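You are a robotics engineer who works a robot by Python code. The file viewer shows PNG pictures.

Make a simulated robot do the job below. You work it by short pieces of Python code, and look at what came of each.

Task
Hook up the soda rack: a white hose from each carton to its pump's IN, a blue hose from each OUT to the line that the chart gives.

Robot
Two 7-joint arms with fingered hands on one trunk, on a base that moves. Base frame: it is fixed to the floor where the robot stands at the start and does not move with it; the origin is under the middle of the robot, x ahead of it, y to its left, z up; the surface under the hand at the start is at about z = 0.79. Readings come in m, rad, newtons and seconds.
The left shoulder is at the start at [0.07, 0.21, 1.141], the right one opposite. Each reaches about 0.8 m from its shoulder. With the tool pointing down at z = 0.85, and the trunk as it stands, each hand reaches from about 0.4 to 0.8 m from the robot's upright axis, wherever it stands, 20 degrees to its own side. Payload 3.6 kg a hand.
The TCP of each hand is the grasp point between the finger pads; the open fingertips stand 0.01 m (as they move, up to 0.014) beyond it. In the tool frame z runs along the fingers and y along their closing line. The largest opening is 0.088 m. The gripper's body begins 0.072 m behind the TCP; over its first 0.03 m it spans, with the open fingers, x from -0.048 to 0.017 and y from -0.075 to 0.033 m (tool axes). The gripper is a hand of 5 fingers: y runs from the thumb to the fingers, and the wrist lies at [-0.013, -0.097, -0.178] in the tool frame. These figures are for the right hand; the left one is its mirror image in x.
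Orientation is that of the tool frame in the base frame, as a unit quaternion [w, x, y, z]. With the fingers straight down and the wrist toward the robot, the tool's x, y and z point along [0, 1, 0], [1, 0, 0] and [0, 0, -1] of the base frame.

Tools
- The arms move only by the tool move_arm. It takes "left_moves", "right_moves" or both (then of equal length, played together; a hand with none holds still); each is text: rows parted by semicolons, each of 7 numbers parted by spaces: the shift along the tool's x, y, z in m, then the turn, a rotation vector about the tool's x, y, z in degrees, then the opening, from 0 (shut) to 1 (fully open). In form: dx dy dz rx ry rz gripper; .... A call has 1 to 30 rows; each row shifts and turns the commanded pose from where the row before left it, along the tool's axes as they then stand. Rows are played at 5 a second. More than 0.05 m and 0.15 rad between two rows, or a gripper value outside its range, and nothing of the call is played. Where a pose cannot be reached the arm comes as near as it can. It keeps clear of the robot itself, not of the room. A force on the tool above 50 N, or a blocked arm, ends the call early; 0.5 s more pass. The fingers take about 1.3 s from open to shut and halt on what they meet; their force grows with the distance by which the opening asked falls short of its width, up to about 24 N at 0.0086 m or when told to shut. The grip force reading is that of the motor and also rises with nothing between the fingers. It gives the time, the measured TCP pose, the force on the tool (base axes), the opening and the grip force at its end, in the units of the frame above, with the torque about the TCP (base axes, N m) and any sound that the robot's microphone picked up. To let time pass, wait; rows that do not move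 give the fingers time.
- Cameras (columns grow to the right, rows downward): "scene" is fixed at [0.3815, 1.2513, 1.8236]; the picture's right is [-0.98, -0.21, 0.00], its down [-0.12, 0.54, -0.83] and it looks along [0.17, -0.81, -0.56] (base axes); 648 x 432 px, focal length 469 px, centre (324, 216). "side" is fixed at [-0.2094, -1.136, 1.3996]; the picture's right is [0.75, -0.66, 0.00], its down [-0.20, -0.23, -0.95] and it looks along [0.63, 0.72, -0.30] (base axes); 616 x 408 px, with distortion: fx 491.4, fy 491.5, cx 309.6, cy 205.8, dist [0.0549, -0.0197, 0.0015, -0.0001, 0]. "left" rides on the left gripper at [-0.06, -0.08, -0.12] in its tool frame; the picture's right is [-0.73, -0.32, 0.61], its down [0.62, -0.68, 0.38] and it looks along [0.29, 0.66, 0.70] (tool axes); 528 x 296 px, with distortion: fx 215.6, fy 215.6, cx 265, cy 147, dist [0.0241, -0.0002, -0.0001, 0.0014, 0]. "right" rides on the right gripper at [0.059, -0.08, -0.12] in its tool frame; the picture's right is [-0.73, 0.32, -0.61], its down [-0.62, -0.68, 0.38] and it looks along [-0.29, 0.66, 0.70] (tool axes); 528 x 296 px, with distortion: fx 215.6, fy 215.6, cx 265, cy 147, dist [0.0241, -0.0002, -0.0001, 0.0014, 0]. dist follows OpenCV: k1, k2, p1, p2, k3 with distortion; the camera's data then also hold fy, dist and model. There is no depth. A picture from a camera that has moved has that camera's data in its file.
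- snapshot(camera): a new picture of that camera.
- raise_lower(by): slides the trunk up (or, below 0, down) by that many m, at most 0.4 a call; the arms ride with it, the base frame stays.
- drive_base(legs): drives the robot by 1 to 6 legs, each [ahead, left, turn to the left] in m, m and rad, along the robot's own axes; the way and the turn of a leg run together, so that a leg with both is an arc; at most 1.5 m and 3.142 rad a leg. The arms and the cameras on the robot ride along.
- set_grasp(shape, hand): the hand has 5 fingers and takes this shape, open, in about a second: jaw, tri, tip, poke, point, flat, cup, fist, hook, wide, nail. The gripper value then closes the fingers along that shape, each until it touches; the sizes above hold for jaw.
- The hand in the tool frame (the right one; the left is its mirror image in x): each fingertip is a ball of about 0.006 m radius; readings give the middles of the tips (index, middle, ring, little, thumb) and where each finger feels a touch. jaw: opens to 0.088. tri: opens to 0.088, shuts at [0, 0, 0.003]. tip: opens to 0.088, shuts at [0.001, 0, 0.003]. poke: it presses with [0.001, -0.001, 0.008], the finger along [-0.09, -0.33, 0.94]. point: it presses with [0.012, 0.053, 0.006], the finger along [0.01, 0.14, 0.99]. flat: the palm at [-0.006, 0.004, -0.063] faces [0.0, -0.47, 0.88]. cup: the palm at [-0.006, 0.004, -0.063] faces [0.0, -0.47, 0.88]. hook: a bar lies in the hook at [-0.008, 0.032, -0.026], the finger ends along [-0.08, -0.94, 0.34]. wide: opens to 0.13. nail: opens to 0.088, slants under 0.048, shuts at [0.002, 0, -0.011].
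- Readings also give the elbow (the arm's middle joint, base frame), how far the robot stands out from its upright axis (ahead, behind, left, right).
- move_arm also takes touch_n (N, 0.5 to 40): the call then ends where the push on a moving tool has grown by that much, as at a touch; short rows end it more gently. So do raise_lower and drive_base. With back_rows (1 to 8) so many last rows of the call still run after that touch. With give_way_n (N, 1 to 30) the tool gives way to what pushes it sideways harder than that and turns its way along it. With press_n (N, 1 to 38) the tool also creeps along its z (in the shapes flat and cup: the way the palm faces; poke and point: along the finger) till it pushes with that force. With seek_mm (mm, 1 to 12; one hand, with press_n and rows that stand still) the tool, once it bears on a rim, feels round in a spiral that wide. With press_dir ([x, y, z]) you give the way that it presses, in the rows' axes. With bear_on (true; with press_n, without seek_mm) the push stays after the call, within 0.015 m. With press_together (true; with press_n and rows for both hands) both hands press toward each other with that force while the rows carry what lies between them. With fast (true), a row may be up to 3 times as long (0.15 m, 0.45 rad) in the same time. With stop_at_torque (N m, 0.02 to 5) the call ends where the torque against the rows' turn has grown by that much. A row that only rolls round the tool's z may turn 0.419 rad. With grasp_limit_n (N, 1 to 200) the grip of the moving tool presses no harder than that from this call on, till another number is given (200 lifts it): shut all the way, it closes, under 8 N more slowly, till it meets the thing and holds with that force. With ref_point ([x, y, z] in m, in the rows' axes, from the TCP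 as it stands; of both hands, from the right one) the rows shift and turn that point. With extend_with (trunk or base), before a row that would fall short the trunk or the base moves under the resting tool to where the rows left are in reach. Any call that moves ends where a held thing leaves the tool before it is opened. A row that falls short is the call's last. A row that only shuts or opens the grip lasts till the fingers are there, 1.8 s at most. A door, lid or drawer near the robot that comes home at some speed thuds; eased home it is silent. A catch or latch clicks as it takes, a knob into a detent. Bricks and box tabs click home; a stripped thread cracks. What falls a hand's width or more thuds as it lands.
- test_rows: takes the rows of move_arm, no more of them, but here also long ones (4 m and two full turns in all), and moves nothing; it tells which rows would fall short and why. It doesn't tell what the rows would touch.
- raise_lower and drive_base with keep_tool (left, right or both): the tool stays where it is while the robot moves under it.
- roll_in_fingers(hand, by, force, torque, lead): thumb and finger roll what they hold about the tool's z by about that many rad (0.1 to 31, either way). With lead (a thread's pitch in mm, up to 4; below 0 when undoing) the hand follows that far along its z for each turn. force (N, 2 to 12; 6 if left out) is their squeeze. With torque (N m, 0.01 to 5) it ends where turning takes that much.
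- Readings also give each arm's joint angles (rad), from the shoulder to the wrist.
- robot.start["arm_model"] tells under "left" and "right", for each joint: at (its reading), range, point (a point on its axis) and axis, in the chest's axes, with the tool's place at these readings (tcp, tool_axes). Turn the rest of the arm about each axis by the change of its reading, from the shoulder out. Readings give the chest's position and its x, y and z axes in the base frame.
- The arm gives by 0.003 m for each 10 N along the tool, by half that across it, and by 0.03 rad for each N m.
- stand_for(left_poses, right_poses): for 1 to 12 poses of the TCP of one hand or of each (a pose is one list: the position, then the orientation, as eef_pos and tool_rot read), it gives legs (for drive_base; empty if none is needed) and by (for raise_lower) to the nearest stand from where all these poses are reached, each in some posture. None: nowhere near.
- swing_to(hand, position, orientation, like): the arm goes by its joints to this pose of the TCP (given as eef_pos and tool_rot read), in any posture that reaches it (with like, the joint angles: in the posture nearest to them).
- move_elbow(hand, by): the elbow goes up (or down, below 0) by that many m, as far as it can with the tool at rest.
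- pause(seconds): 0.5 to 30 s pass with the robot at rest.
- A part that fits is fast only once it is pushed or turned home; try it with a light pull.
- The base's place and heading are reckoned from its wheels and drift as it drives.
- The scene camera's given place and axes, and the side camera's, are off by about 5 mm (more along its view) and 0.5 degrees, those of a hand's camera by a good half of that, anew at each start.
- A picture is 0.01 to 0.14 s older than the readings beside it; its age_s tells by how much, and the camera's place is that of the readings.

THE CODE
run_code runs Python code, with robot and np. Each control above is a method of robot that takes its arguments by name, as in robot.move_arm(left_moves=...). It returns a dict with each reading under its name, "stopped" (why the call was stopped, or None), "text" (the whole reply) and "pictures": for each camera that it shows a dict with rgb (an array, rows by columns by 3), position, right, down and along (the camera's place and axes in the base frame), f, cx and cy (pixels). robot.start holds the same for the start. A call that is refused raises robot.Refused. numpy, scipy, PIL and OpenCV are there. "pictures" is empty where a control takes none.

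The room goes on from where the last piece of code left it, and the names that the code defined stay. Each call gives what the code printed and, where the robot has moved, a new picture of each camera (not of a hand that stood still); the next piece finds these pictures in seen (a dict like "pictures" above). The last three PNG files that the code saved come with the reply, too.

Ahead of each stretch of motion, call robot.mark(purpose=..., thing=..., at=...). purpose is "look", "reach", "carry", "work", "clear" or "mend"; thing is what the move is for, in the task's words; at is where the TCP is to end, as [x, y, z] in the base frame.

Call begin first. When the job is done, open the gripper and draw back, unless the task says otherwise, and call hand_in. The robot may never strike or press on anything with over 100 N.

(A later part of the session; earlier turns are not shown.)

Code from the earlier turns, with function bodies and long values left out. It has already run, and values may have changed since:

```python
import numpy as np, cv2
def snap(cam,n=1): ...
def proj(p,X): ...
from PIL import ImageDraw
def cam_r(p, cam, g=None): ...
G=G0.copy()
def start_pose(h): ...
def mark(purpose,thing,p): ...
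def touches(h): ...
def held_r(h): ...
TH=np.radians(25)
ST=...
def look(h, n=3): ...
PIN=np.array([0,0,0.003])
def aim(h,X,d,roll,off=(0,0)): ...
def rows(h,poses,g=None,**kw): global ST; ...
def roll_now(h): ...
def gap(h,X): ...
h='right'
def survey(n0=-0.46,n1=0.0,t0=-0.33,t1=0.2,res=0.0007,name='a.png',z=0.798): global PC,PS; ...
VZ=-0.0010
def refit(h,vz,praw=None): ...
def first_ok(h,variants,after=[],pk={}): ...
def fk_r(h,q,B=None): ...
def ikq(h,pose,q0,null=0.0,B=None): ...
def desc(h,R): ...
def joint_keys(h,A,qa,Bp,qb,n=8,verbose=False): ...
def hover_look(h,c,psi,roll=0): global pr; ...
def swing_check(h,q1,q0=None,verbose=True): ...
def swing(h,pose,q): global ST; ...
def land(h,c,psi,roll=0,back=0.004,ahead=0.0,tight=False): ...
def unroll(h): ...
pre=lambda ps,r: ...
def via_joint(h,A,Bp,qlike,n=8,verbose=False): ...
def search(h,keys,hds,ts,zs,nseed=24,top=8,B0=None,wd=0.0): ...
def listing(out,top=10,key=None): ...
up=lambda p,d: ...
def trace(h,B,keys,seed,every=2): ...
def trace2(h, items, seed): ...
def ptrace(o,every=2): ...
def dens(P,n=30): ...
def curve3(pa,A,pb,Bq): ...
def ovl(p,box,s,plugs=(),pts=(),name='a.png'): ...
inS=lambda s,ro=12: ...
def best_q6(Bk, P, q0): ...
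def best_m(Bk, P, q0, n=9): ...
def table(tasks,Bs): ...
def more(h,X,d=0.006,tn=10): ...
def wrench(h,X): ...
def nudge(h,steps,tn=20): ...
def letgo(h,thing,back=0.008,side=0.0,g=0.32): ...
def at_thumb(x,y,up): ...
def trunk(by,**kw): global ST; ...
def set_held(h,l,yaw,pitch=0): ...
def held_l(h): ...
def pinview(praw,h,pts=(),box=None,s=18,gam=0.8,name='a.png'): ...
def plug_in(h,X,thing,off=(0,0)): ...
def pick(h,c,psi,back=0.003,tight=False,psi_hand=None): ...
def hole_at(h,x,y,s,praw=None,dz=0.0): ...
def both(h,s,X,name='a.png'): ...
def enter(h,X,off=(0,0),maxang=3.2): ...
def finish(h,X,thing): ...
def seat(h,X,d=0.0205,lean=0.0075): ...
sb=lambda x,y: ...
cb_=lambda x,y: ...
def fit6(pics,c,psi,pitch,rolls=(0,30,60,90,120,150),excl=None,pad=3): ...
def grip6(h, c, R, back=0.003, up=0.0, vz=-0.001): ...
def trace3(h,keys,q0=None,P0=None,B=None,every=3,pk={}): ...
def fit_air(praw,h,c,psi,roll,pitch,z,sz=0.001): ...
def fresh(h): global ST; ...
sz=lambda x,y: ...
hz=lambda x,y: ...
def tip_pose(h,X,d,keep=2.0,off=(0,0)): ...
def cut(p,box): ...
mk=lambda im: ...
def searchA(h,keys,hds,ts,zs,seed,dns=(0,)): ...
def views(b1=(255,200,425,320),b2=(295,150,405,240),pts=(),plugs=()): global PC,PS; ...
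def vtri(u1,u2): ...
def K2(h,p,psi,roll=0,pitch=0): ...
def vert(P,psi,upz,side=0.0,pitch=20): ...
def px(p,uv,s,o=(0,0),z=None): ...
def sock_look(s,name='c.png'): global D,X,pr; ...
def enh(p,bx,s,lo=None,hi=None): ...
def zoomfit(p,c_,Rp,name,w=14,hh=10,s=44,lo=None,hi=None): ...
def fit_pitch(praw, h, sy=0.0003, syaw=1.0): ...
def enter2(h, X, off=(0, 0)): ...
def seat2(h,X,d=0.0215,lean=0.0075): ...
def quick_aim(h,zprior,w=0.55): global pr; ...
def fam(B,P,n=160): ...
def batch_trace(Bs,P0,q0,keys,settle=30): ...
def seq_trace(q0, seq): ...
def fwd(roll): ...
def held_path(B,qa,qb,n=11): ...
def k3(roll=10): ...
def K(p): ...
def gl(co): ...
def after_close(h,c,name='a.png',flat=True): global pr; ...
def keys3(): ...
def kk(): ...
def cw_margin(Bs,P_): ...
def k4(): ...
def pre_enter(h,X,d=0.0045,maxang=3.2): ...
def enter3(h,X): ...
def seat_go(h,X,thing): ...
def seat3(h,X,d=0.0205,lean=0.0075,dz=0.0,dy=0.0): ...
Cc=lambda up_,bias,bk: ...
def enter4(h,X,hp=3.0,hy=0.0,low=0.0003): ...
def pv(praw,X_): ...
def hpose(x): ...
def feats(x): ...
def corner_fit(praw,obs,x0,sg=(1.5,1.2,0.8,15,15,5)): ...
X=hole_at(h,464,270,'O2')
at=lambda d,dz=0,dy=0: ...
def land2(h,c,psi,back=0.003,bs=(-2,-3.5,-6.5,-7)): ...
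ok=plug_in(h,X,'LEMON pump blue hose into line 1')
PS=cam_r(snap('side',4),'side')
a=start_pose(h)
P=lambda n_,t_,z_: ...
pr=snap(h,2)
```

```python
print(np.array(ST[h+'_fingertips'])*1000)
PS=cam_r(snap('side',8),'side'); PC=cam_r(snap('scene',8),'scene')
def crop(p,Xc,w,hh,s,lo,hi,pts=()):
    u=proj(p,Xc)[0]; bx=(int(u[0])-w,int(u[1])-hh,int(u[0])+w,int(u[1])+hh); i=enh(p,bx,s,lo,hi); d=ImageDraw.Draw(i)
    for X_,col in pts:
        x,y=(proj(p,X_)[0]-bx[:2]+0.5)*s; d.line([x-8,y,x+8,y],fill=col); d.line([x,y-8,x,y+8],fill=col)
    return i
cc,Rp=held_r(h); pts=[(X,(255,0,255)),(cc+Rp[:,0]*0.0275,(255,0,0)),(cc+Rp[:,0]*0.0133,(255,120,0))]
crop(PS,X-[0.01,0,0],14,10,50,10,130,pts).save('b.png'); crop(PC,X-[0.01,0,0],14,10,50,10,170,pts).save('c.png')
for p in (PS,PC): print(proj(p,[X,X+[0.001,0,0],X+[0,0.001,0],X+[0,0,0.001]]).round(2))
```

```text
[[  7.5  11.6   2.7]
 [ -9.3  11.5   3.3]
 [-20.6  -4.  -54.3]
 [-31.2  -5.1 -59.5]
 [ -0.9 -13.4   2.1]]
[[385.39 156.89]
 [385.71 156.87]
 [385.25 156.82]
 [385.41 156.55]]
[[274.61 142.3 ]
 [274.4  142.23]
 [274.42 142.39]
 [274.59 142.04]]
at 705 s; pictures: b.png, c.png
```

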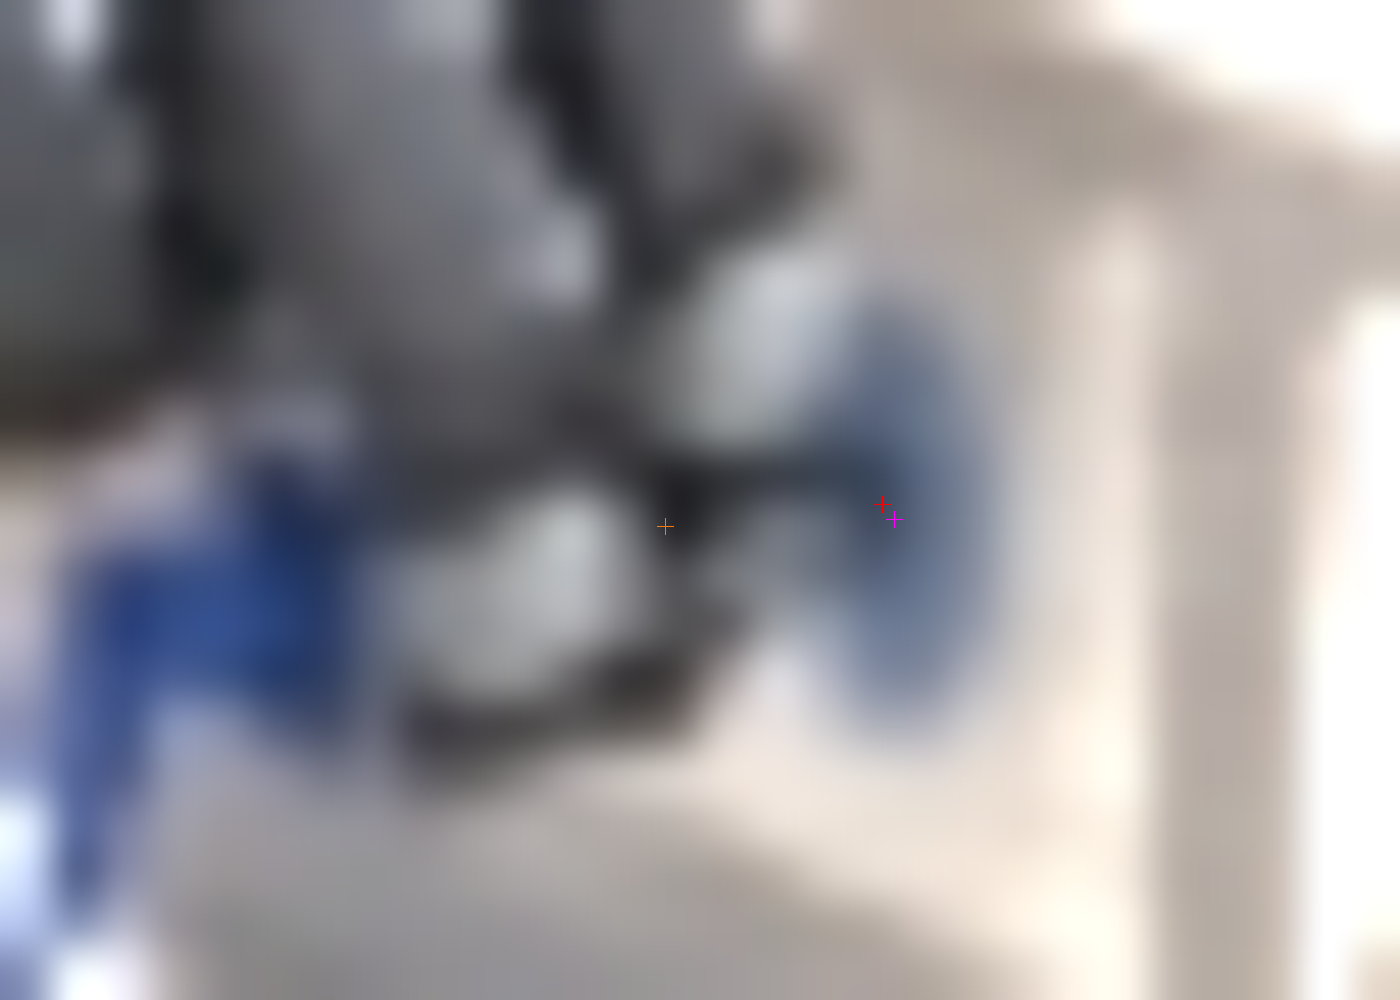

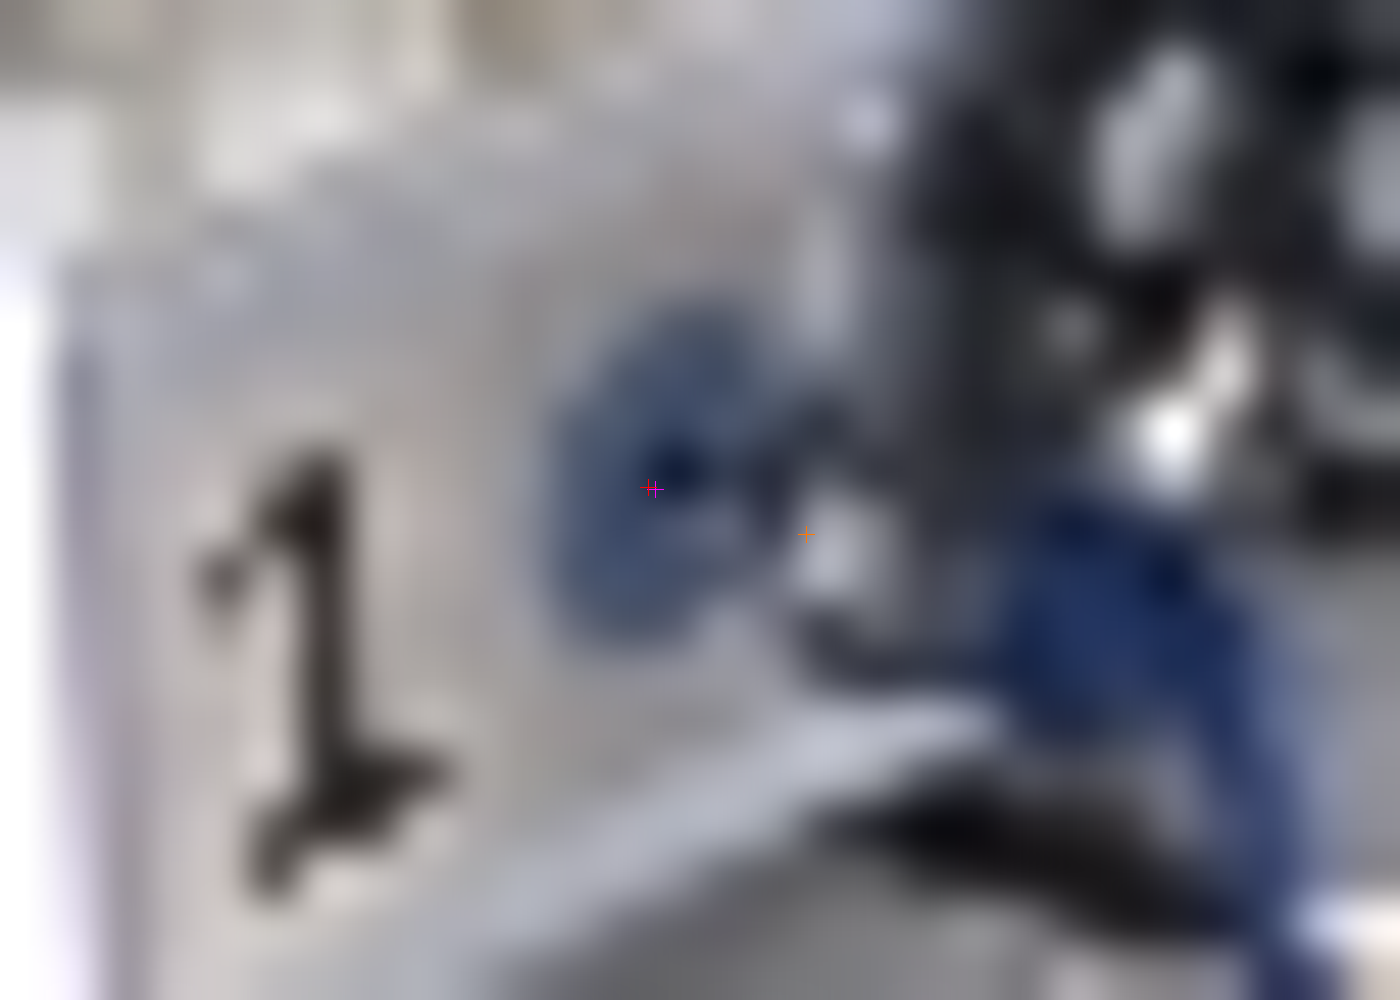

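```python
zoomfit(PS,*held_r(h),'a.png',w=16,hh=10,s=44,lo=0,hi=140); zoomfit(PC,*held_r(h),'b.png',w=14,hh=10,s=44,lo=0,hi=170)
pr=snap(h,6); pinview(pr,h,[],box=(200,150,290,215),s=16,name='c.png'); print(PIN,np.degrees(TH),VZ,G)
```

```text
[0.    0.    0.003] 25.0 -0.001 [ 0.761  -0.4239 -0.452   0.    ]
at 705 s; pictures: a.png, b.png, c.png
```

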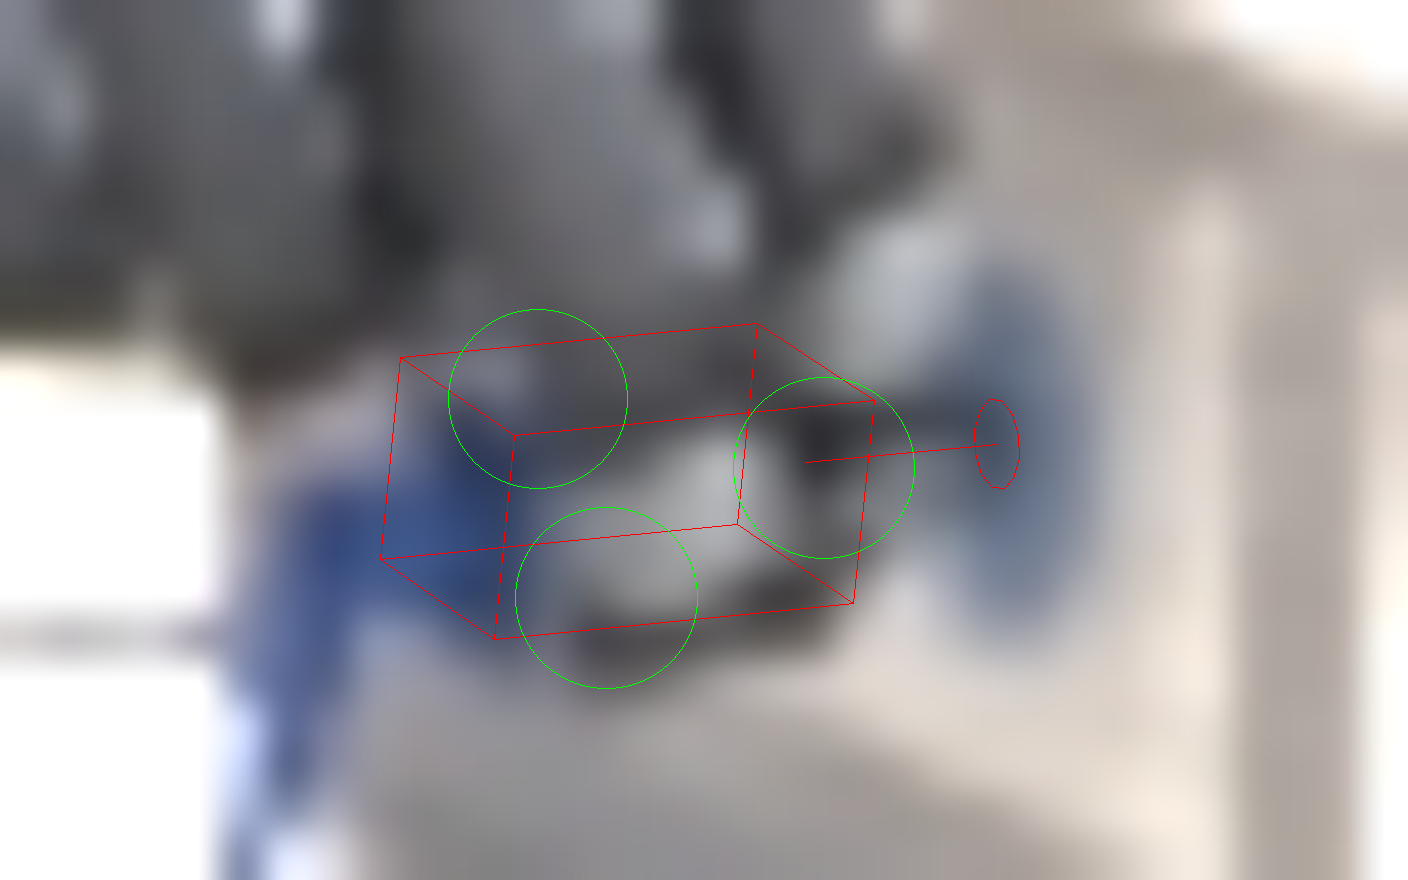

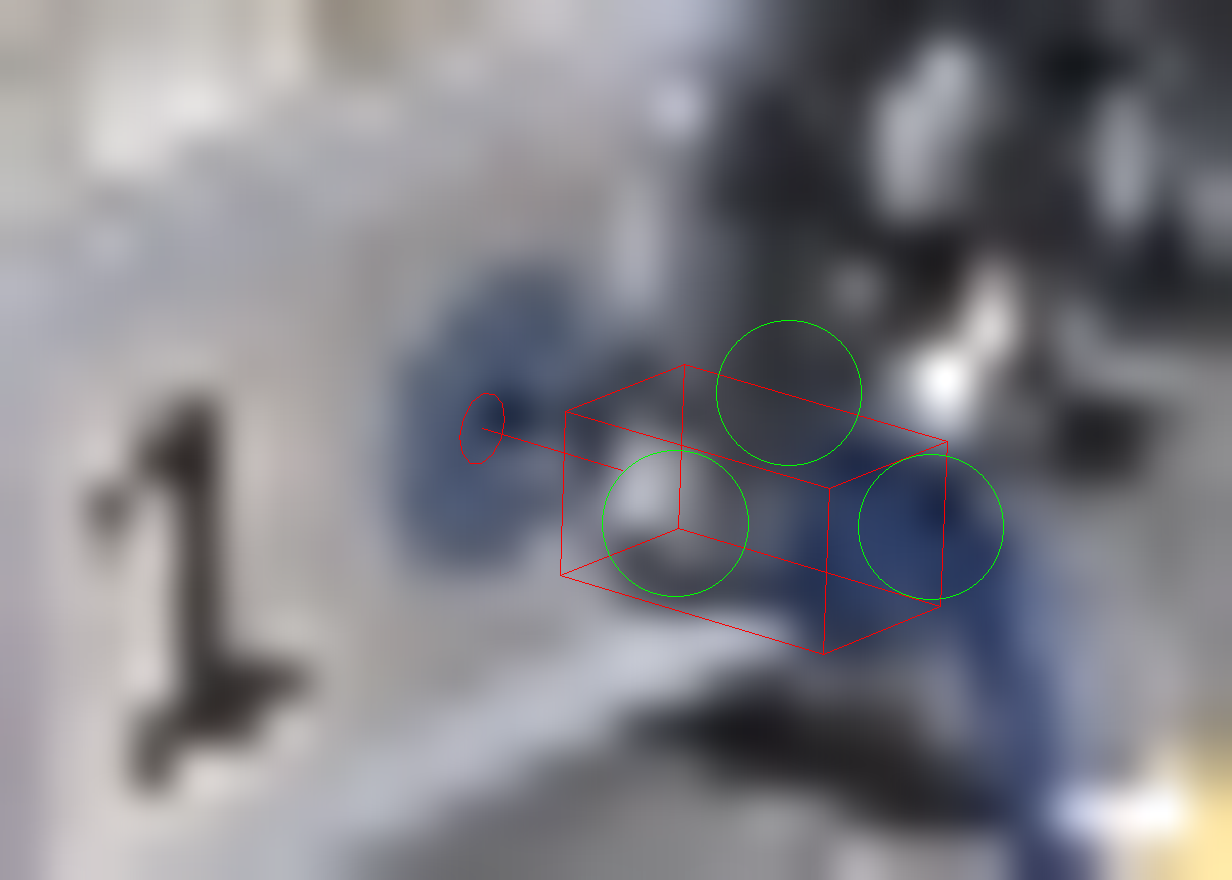

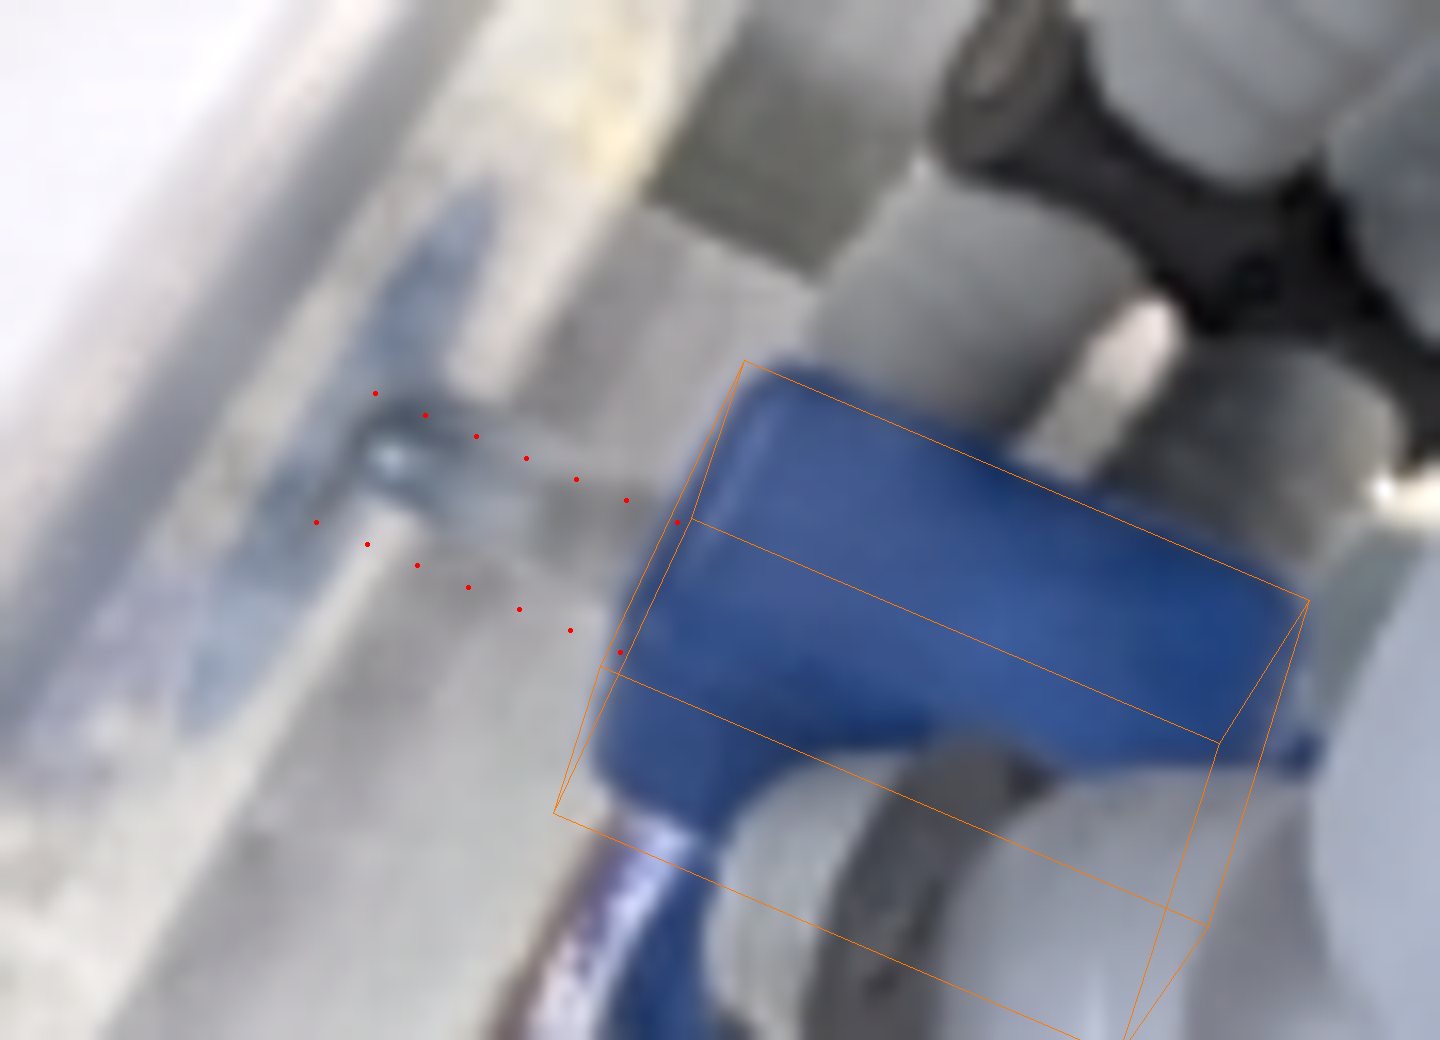

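```python
set_held(h,[-0.8,0.2,-3.6],0.0,0); gap(h,X)
a=start_pose(h); P=lambda n_,t_,z_:(a[0]+np.array([n_,t_,z_])*0.001,a[1])
dt,dz=2.1,2.1
rows(h,[P(-2.5,0.6,0.6),P(-3,dt,dz),P(-1.2,dt,dz),P(0.6,dt,dz),P(2.4,dt,dz),P(4.2,dt,dz),P(5.5,dt,dz)],touch_n=7); g=gap(h,X); wrench(h,X)
pr=snap(h,2); pinview(pr,h,[X])
```

```text
body front - socket mm [-14.9  -1.7  -1.9] axis [0.998 0.057 0.007]
right p [0.0049 0.2179 1.1058] F [-4.3 -0.8  0.4] w 0.0113 gf 19.9 q [-0.27  2.17 -0.59  1.54 -1.57  0.94 -0.42] t 706.8
   tips [[7.1, 11.4, 2.9], [-1.4, -12.8, 2.4]] touch [[7.2, 7.9, 2.9], [-8.8, 7.7, 3.5], [-3.2, -9.6, 1.9]]
body front - socket mm [-9.9 -0.   0.3] axis [0.998 0.057 0.007]
   F [-4.3 -0.8  0.4] M about pin [-0.022  0.015  0.006] False
at 707 s; pictures: scene, right, side, a.png
```

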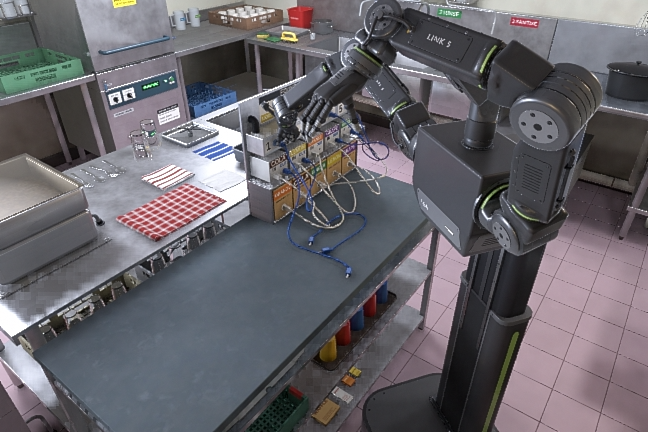

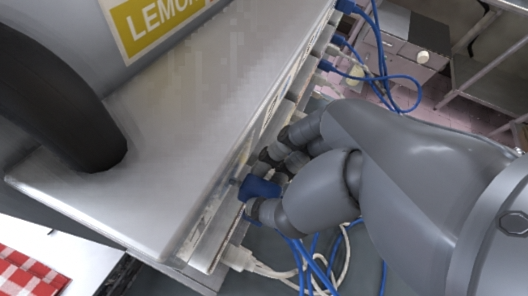

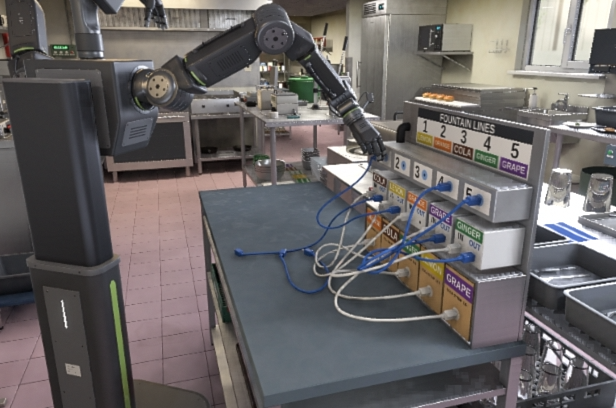

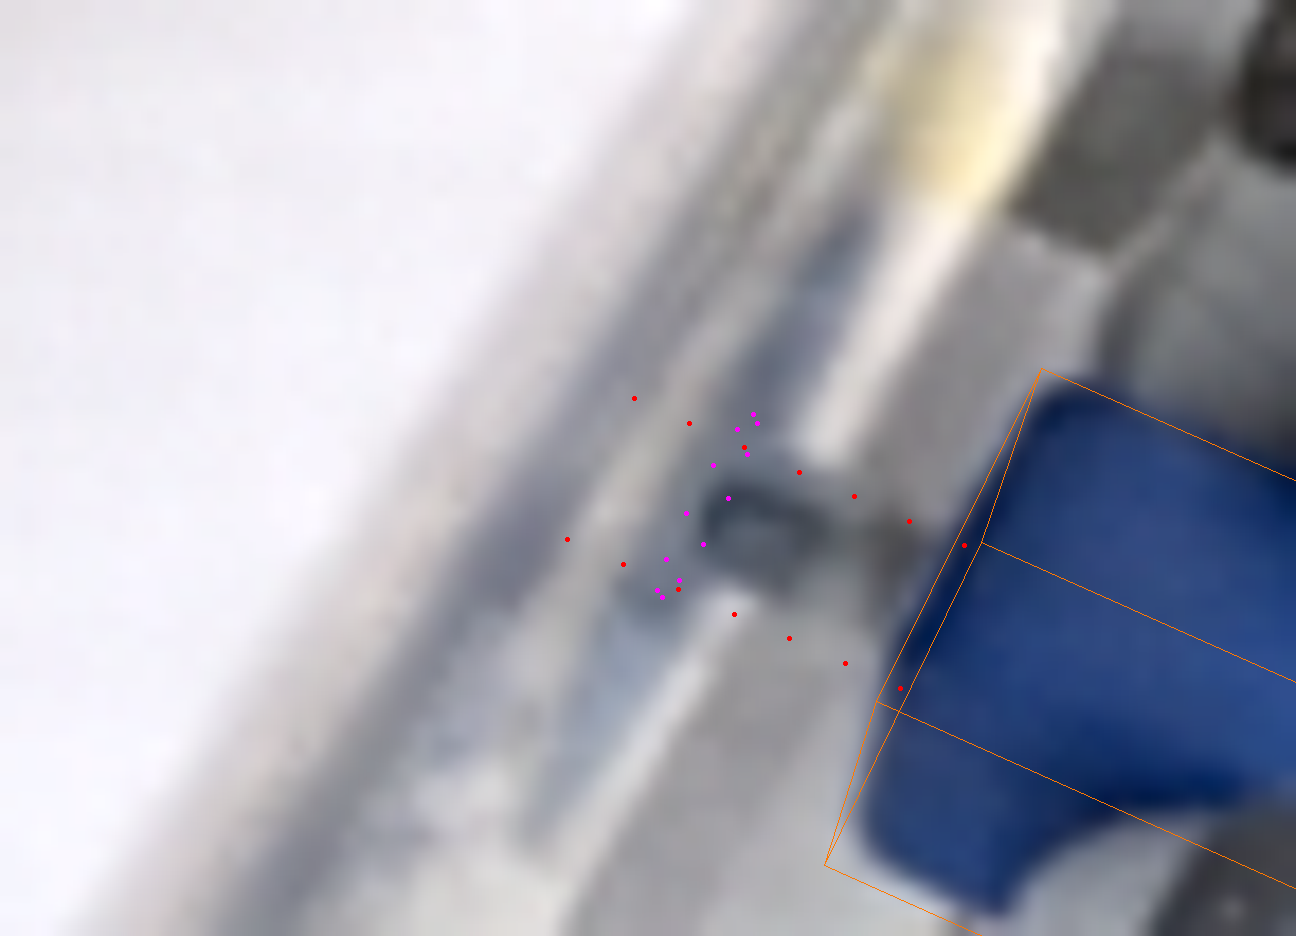

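```python
mark('work','LEMON pump blue hose into line 1',start_pose(h)[0]+[0.014,0.003,0])
ok=seat3(h,X,d=0.0205,lean=0.007,dz=0.0); print(ok)
if ok: finish(h,X,'blue hose plug in line 1')
pr=snap(h,2); pinview(pr,h,[X],box=(200,150,290,215),s=14)
```

```text
right p [0.0154 0.2185 1.1061] F [-12.4  -6.5   1.4] w 0.0112 gf 24.4 q [-0.33  2.14 -0.52  1.46 -1.54  0.98 -0.46] t 709.2
   tips [[5.4, 12.2, 2.0], [-7.6, -10.3, 0.8]] touch [[5.3, 9.3, 2.2], [-4.1, 9.8, 2.7], [-7.0, -8.7, 1.2]]
  EXTRA: ["stopped in row 8 (right hand): the force on the tool changed by as much as was asked; the commanded pose now lies on the row's line, as far along as the tool got"]
body front - socket mm [0.6 0.3 0.5] axis [0.999 0.041 0.   ]
   F [-12.4  -6.5   1.4] M about pin [-0.034 -0.063 -0.112] False
False
at 709 s; pictures: scene, right, side, a.png
```

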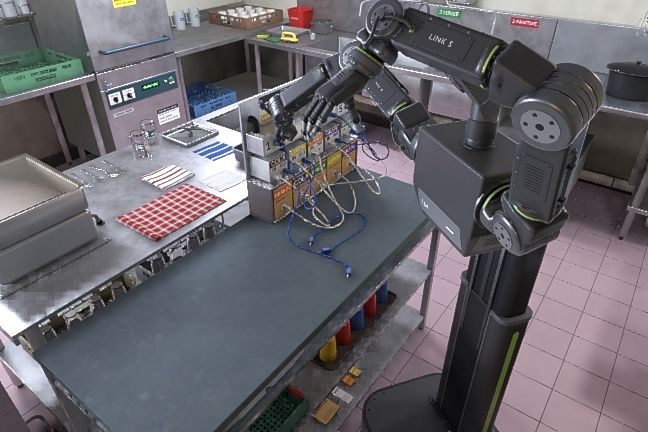

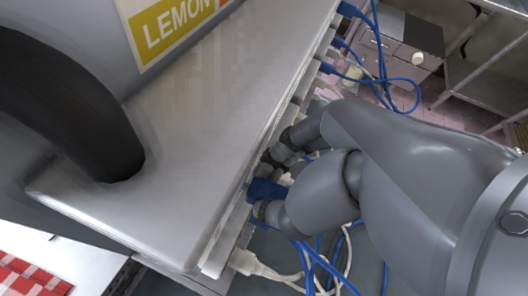

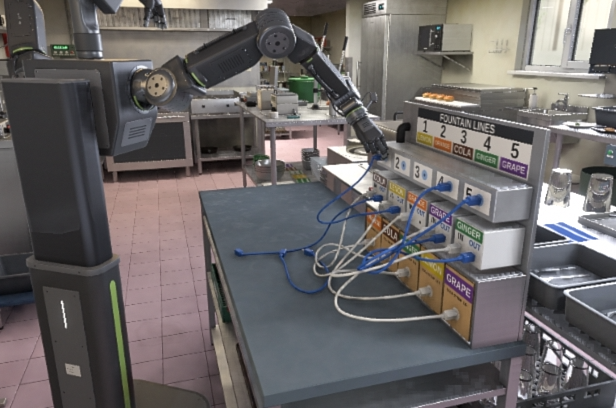

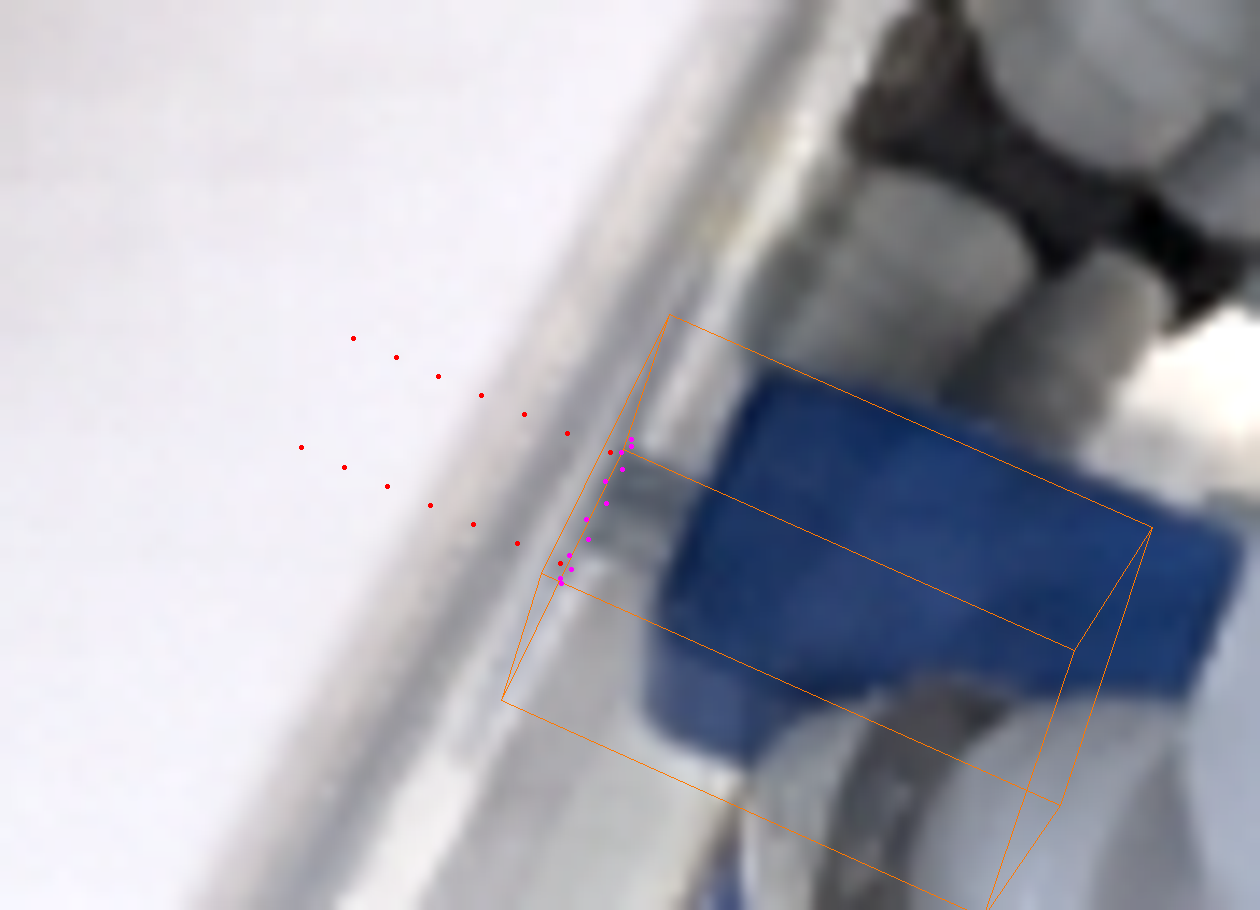

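```python
a=start_pose(h); P=lambda n_,t_,z_:(a[0]+np.array([n_,t_,z_])*0.001,a[1])
mark('mend','blue hose plug in line 1',P(-10,0,-2.5)[0])
rows(h,[P(-4,-2,-0.5),P(-6,-2.5,-0.7),P(-9,-2.5,-1.5),P(-11,-2.5,-2.5)],g=[0,0.24,0.24,0.24])
pr=look(h,3); set_held(h,[3,0.3,-0.9],0,0); gap(h,X); pinview(pr,h,[X],box=(200,150,290,215),s=14); print(np.array(ST[h+'_fingertips'])[[0,1,4]]*1000)
PS=cam_r(snap('side',4),'side'); zoomfit(PS,*held_r(h),'b.png',w=16,hh=10,s=44,lo=0,hi=140)
```

```text
right p [0.007  0.2189 1.1026] F [0.5 0.3 0.4] w 0.0214 gf 0.1 q [-0.28  2.16 -0.58  1.53 -1.58  0.94 -0.4 ] t 711.3
body front - socket mm [-3.1  1.2  0. ] axis [0.999 0.052 0.014]
[[  7.1  16.    2.9]
 [ -6.6  17.4   3.1]
 [ -0.2 -17.    1.8]]
at 711 s; pictures: scene, right, left, side, a.png, b.png
```

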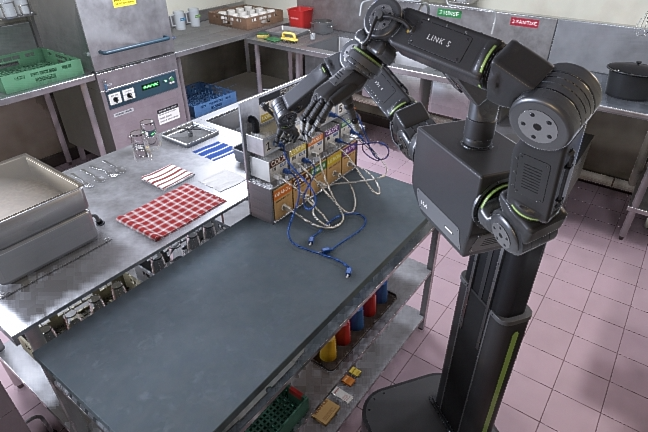

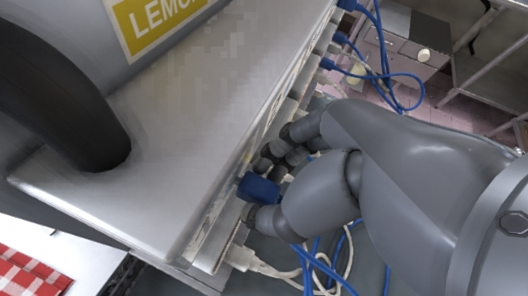

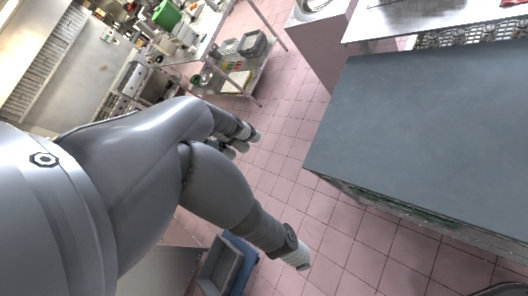

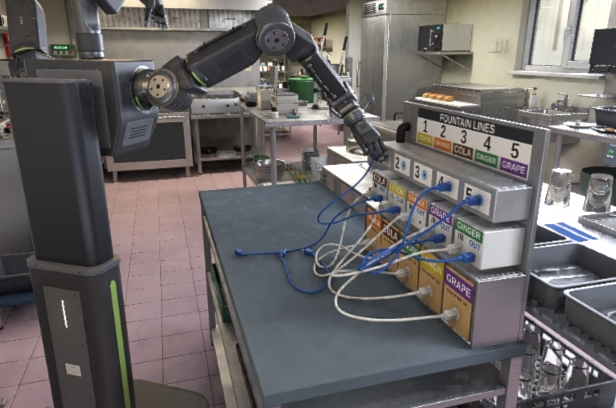

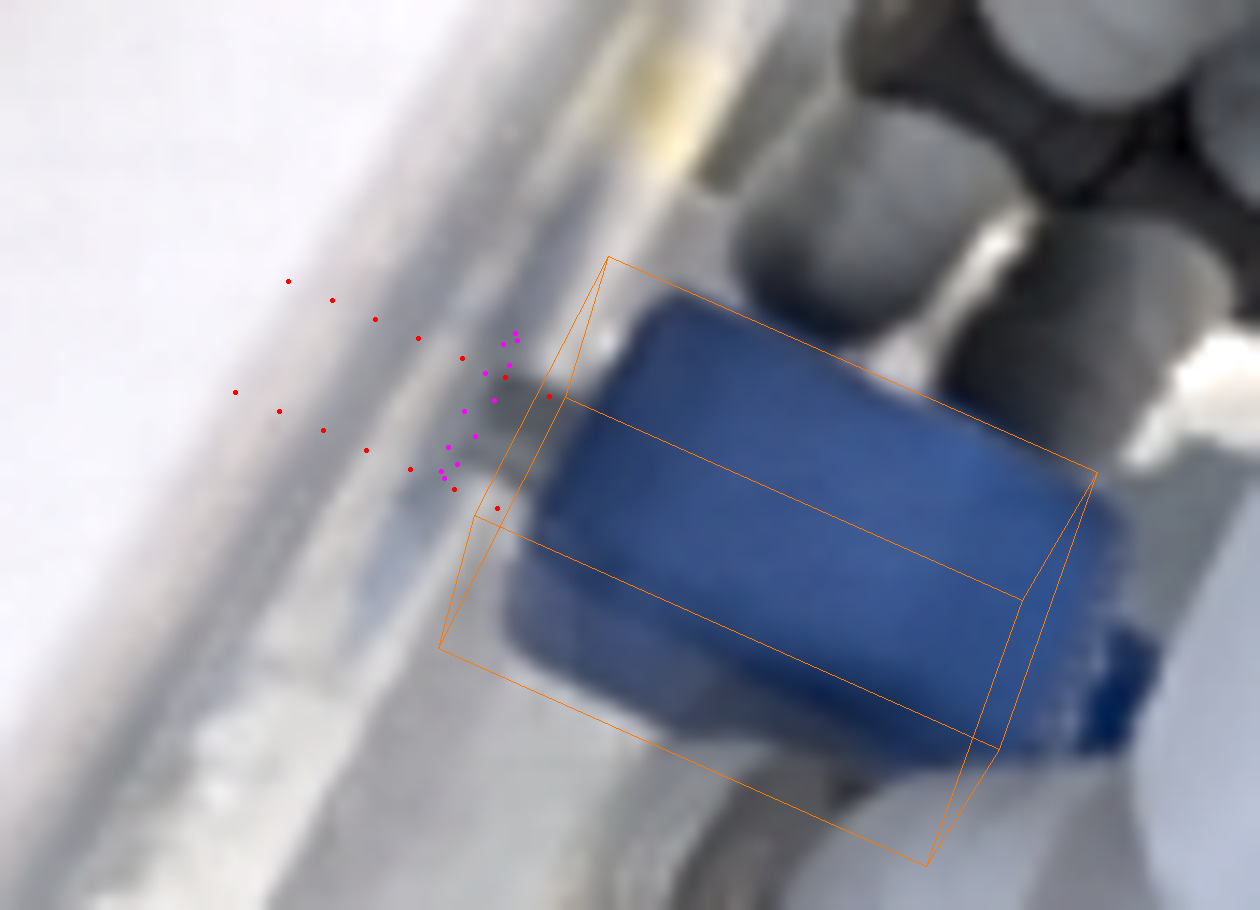

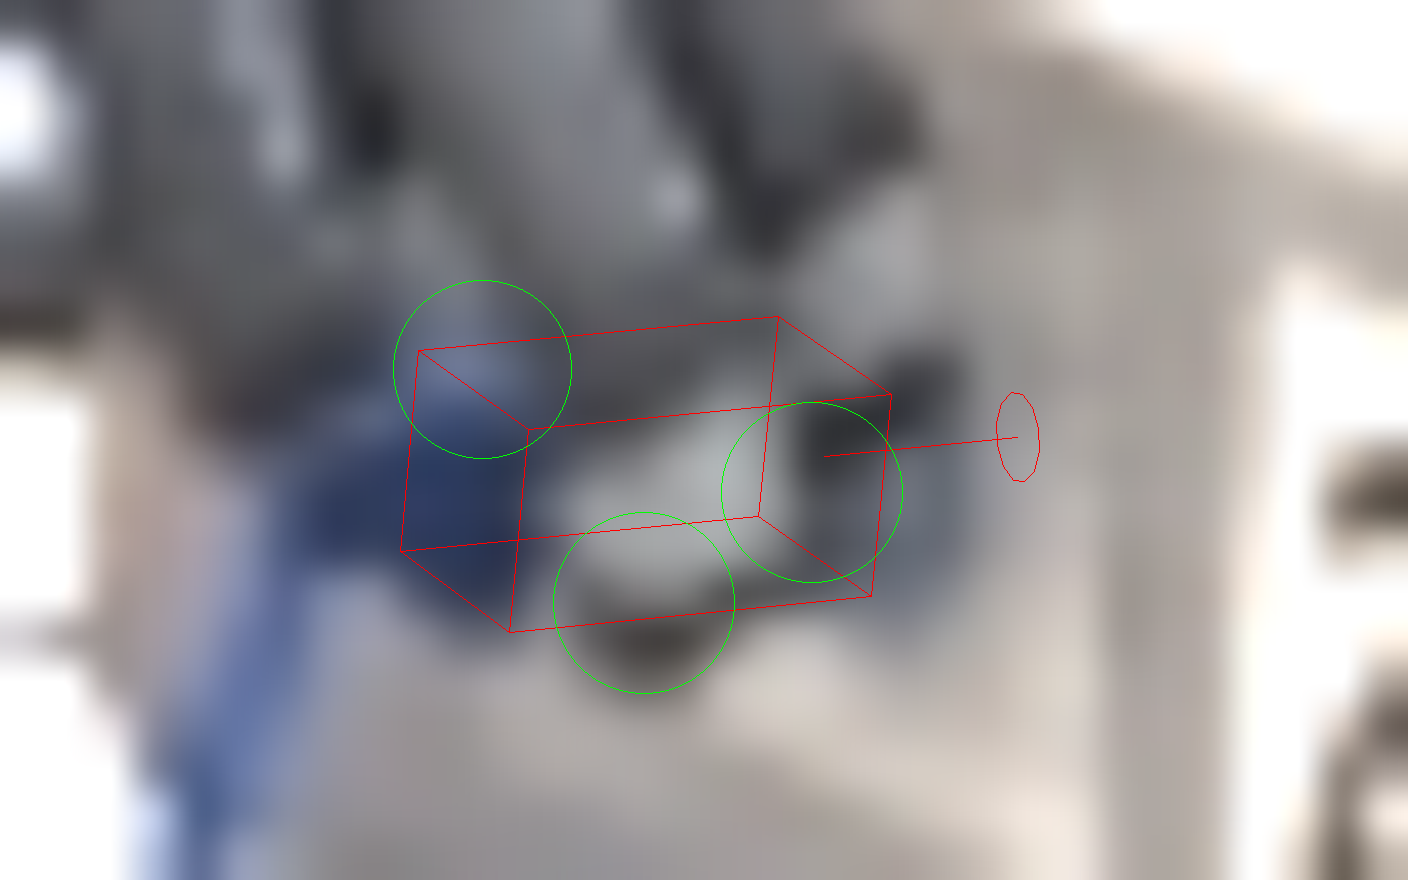

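```python
set_held(h,[3.2,0.3,-0.9],0,0)
b=aim(h,X,0.0059,8,off=(0.0007,0.0)); print((b[0]-start_pose(h)[0])*1000)
rows(h,[b,b],g=[0.24,0.0],grasp_limit_n=20)
t=touches(h)
if t is not None and len(t)>=3:
    mark('work','LEMON pump blue hose into line 1',start_pose(h)[0]+[0.009,0.002,0])
    ok=seat3(h,X,d=0.0165,lean=0.0075); print(ok)
    if ok: finish(h,X,'blue hose plug in line 1')
pr=snap(h,2); pinview(pr,h,[X],box=(200,150,290,215),s=14)
```

```text
[-3.0402  0.3862  0.2041]
right p [0.0052 0.219  1.1024] F [ 1.6 -0.  -0.2] w 0.0132 gf 20.7 q [-0.3   2.16 -0.56  1.52 -1.54  0.98 -0.39] t 712.5
   tips [[6.9, 12.0, 3.7], [0.4, -11.7, 2.0]] touch [[7.0, 8.3, 3.0], [-7.6, 9.3, 2.9], [0.4, -8.3, 2.5]]
right p [0.0157 0.2215 1.1039] F [-13.2  -9.6   1.3] w 0.0121 gf 23.9 q [-0.36  2.13 -0.48  1.43 -1.52  1.02 -0.45] t 714.8
   tips [[6.2, 13.0, 2.8], [-5.1, -10.2, 1.6]] touch [[5.8, 9.5, 2.7], [-12.9, 10.2, 3.2], [-5.0, -6.8, 1.4]]
  EXTRA: ['heard: snap']
body front - socket mm [4.9 2.5 0.9] axis [ 1.    -0.003 -0.007]
   F [-13.2  -9.6   1.3] M about pin [-0.074  0.004  0.18 ] True
True
right p [0.0145 0.2185 1.103 ] F [ 0.8 -0.1  0.2] w 0.0277 gf 0.1 q [-0.32  2.14 -0.52  1.46 -1.53  1.   -0.43] t 716.4
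at 716 s; pictures: scene, right, side, a.png
```

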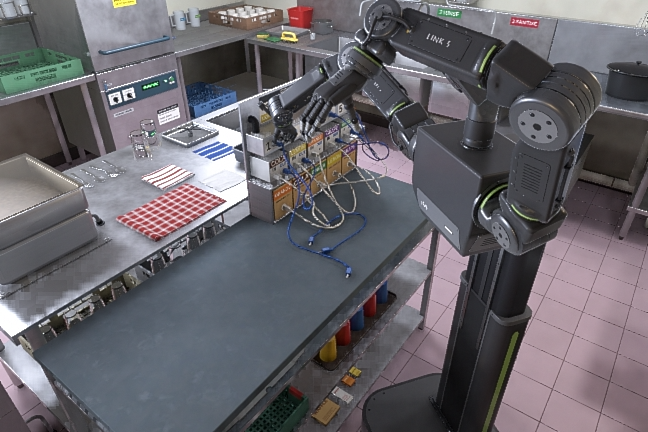

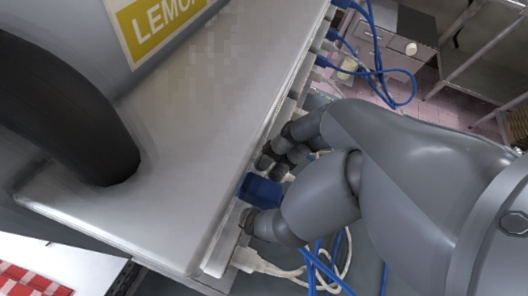

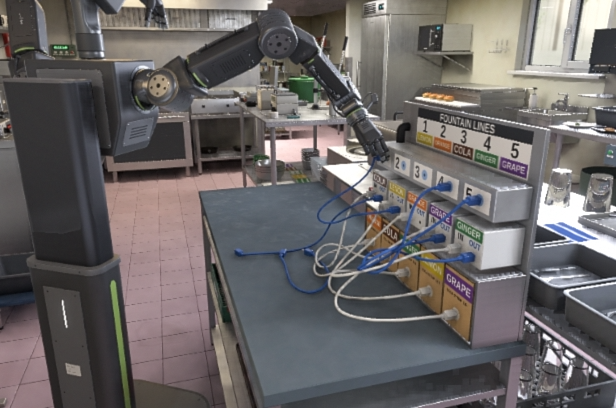

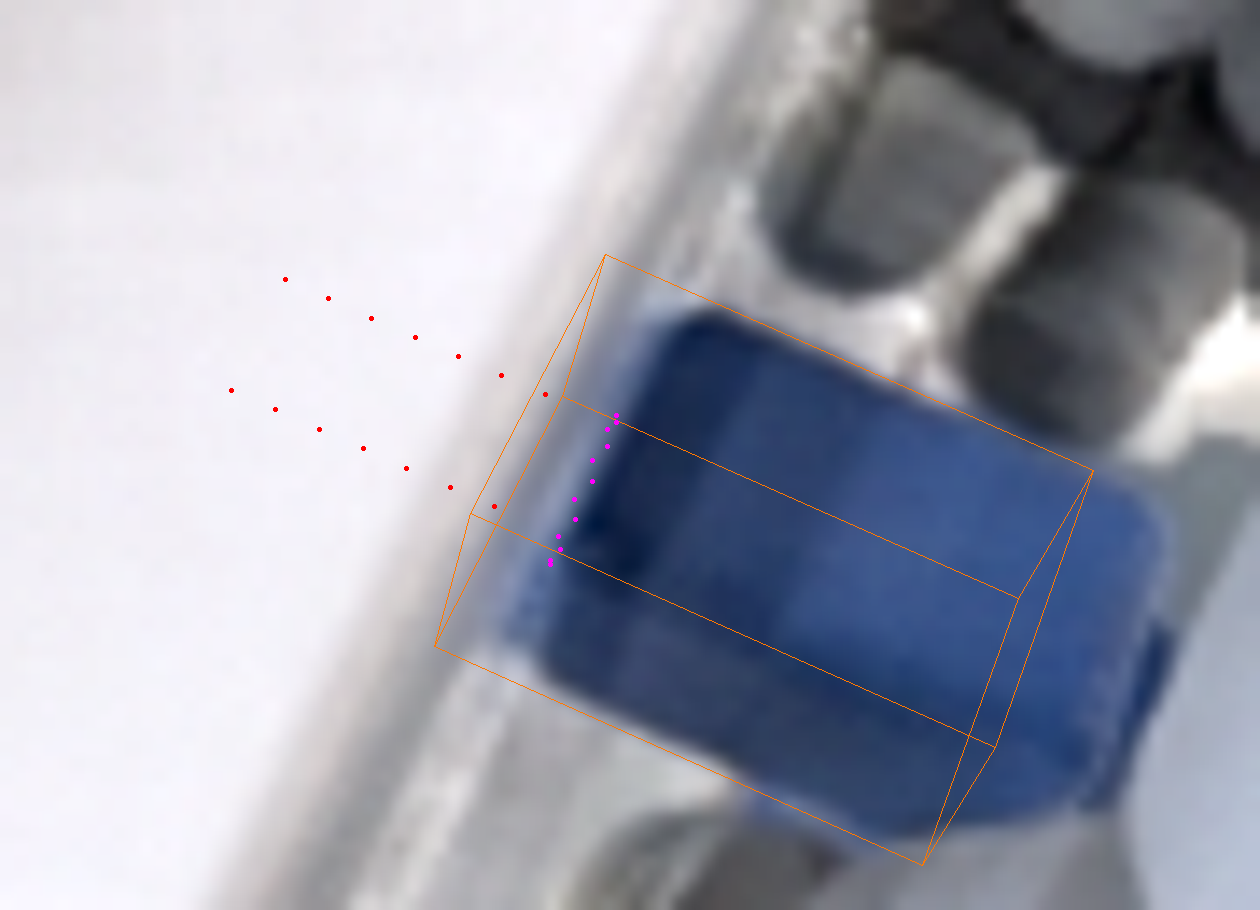

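```python
survey(n0=-0.48,n1=0.0,t0=-0.05,t1=0.5,res=0.0006,name='c.png')
views(b1=(225,140,425,310),b2=(265,130,390,295))
```

```text
scales (225, 140) 7 (265, 130) 11
at 716 s; pictures: c.png, a.png, b.png
```

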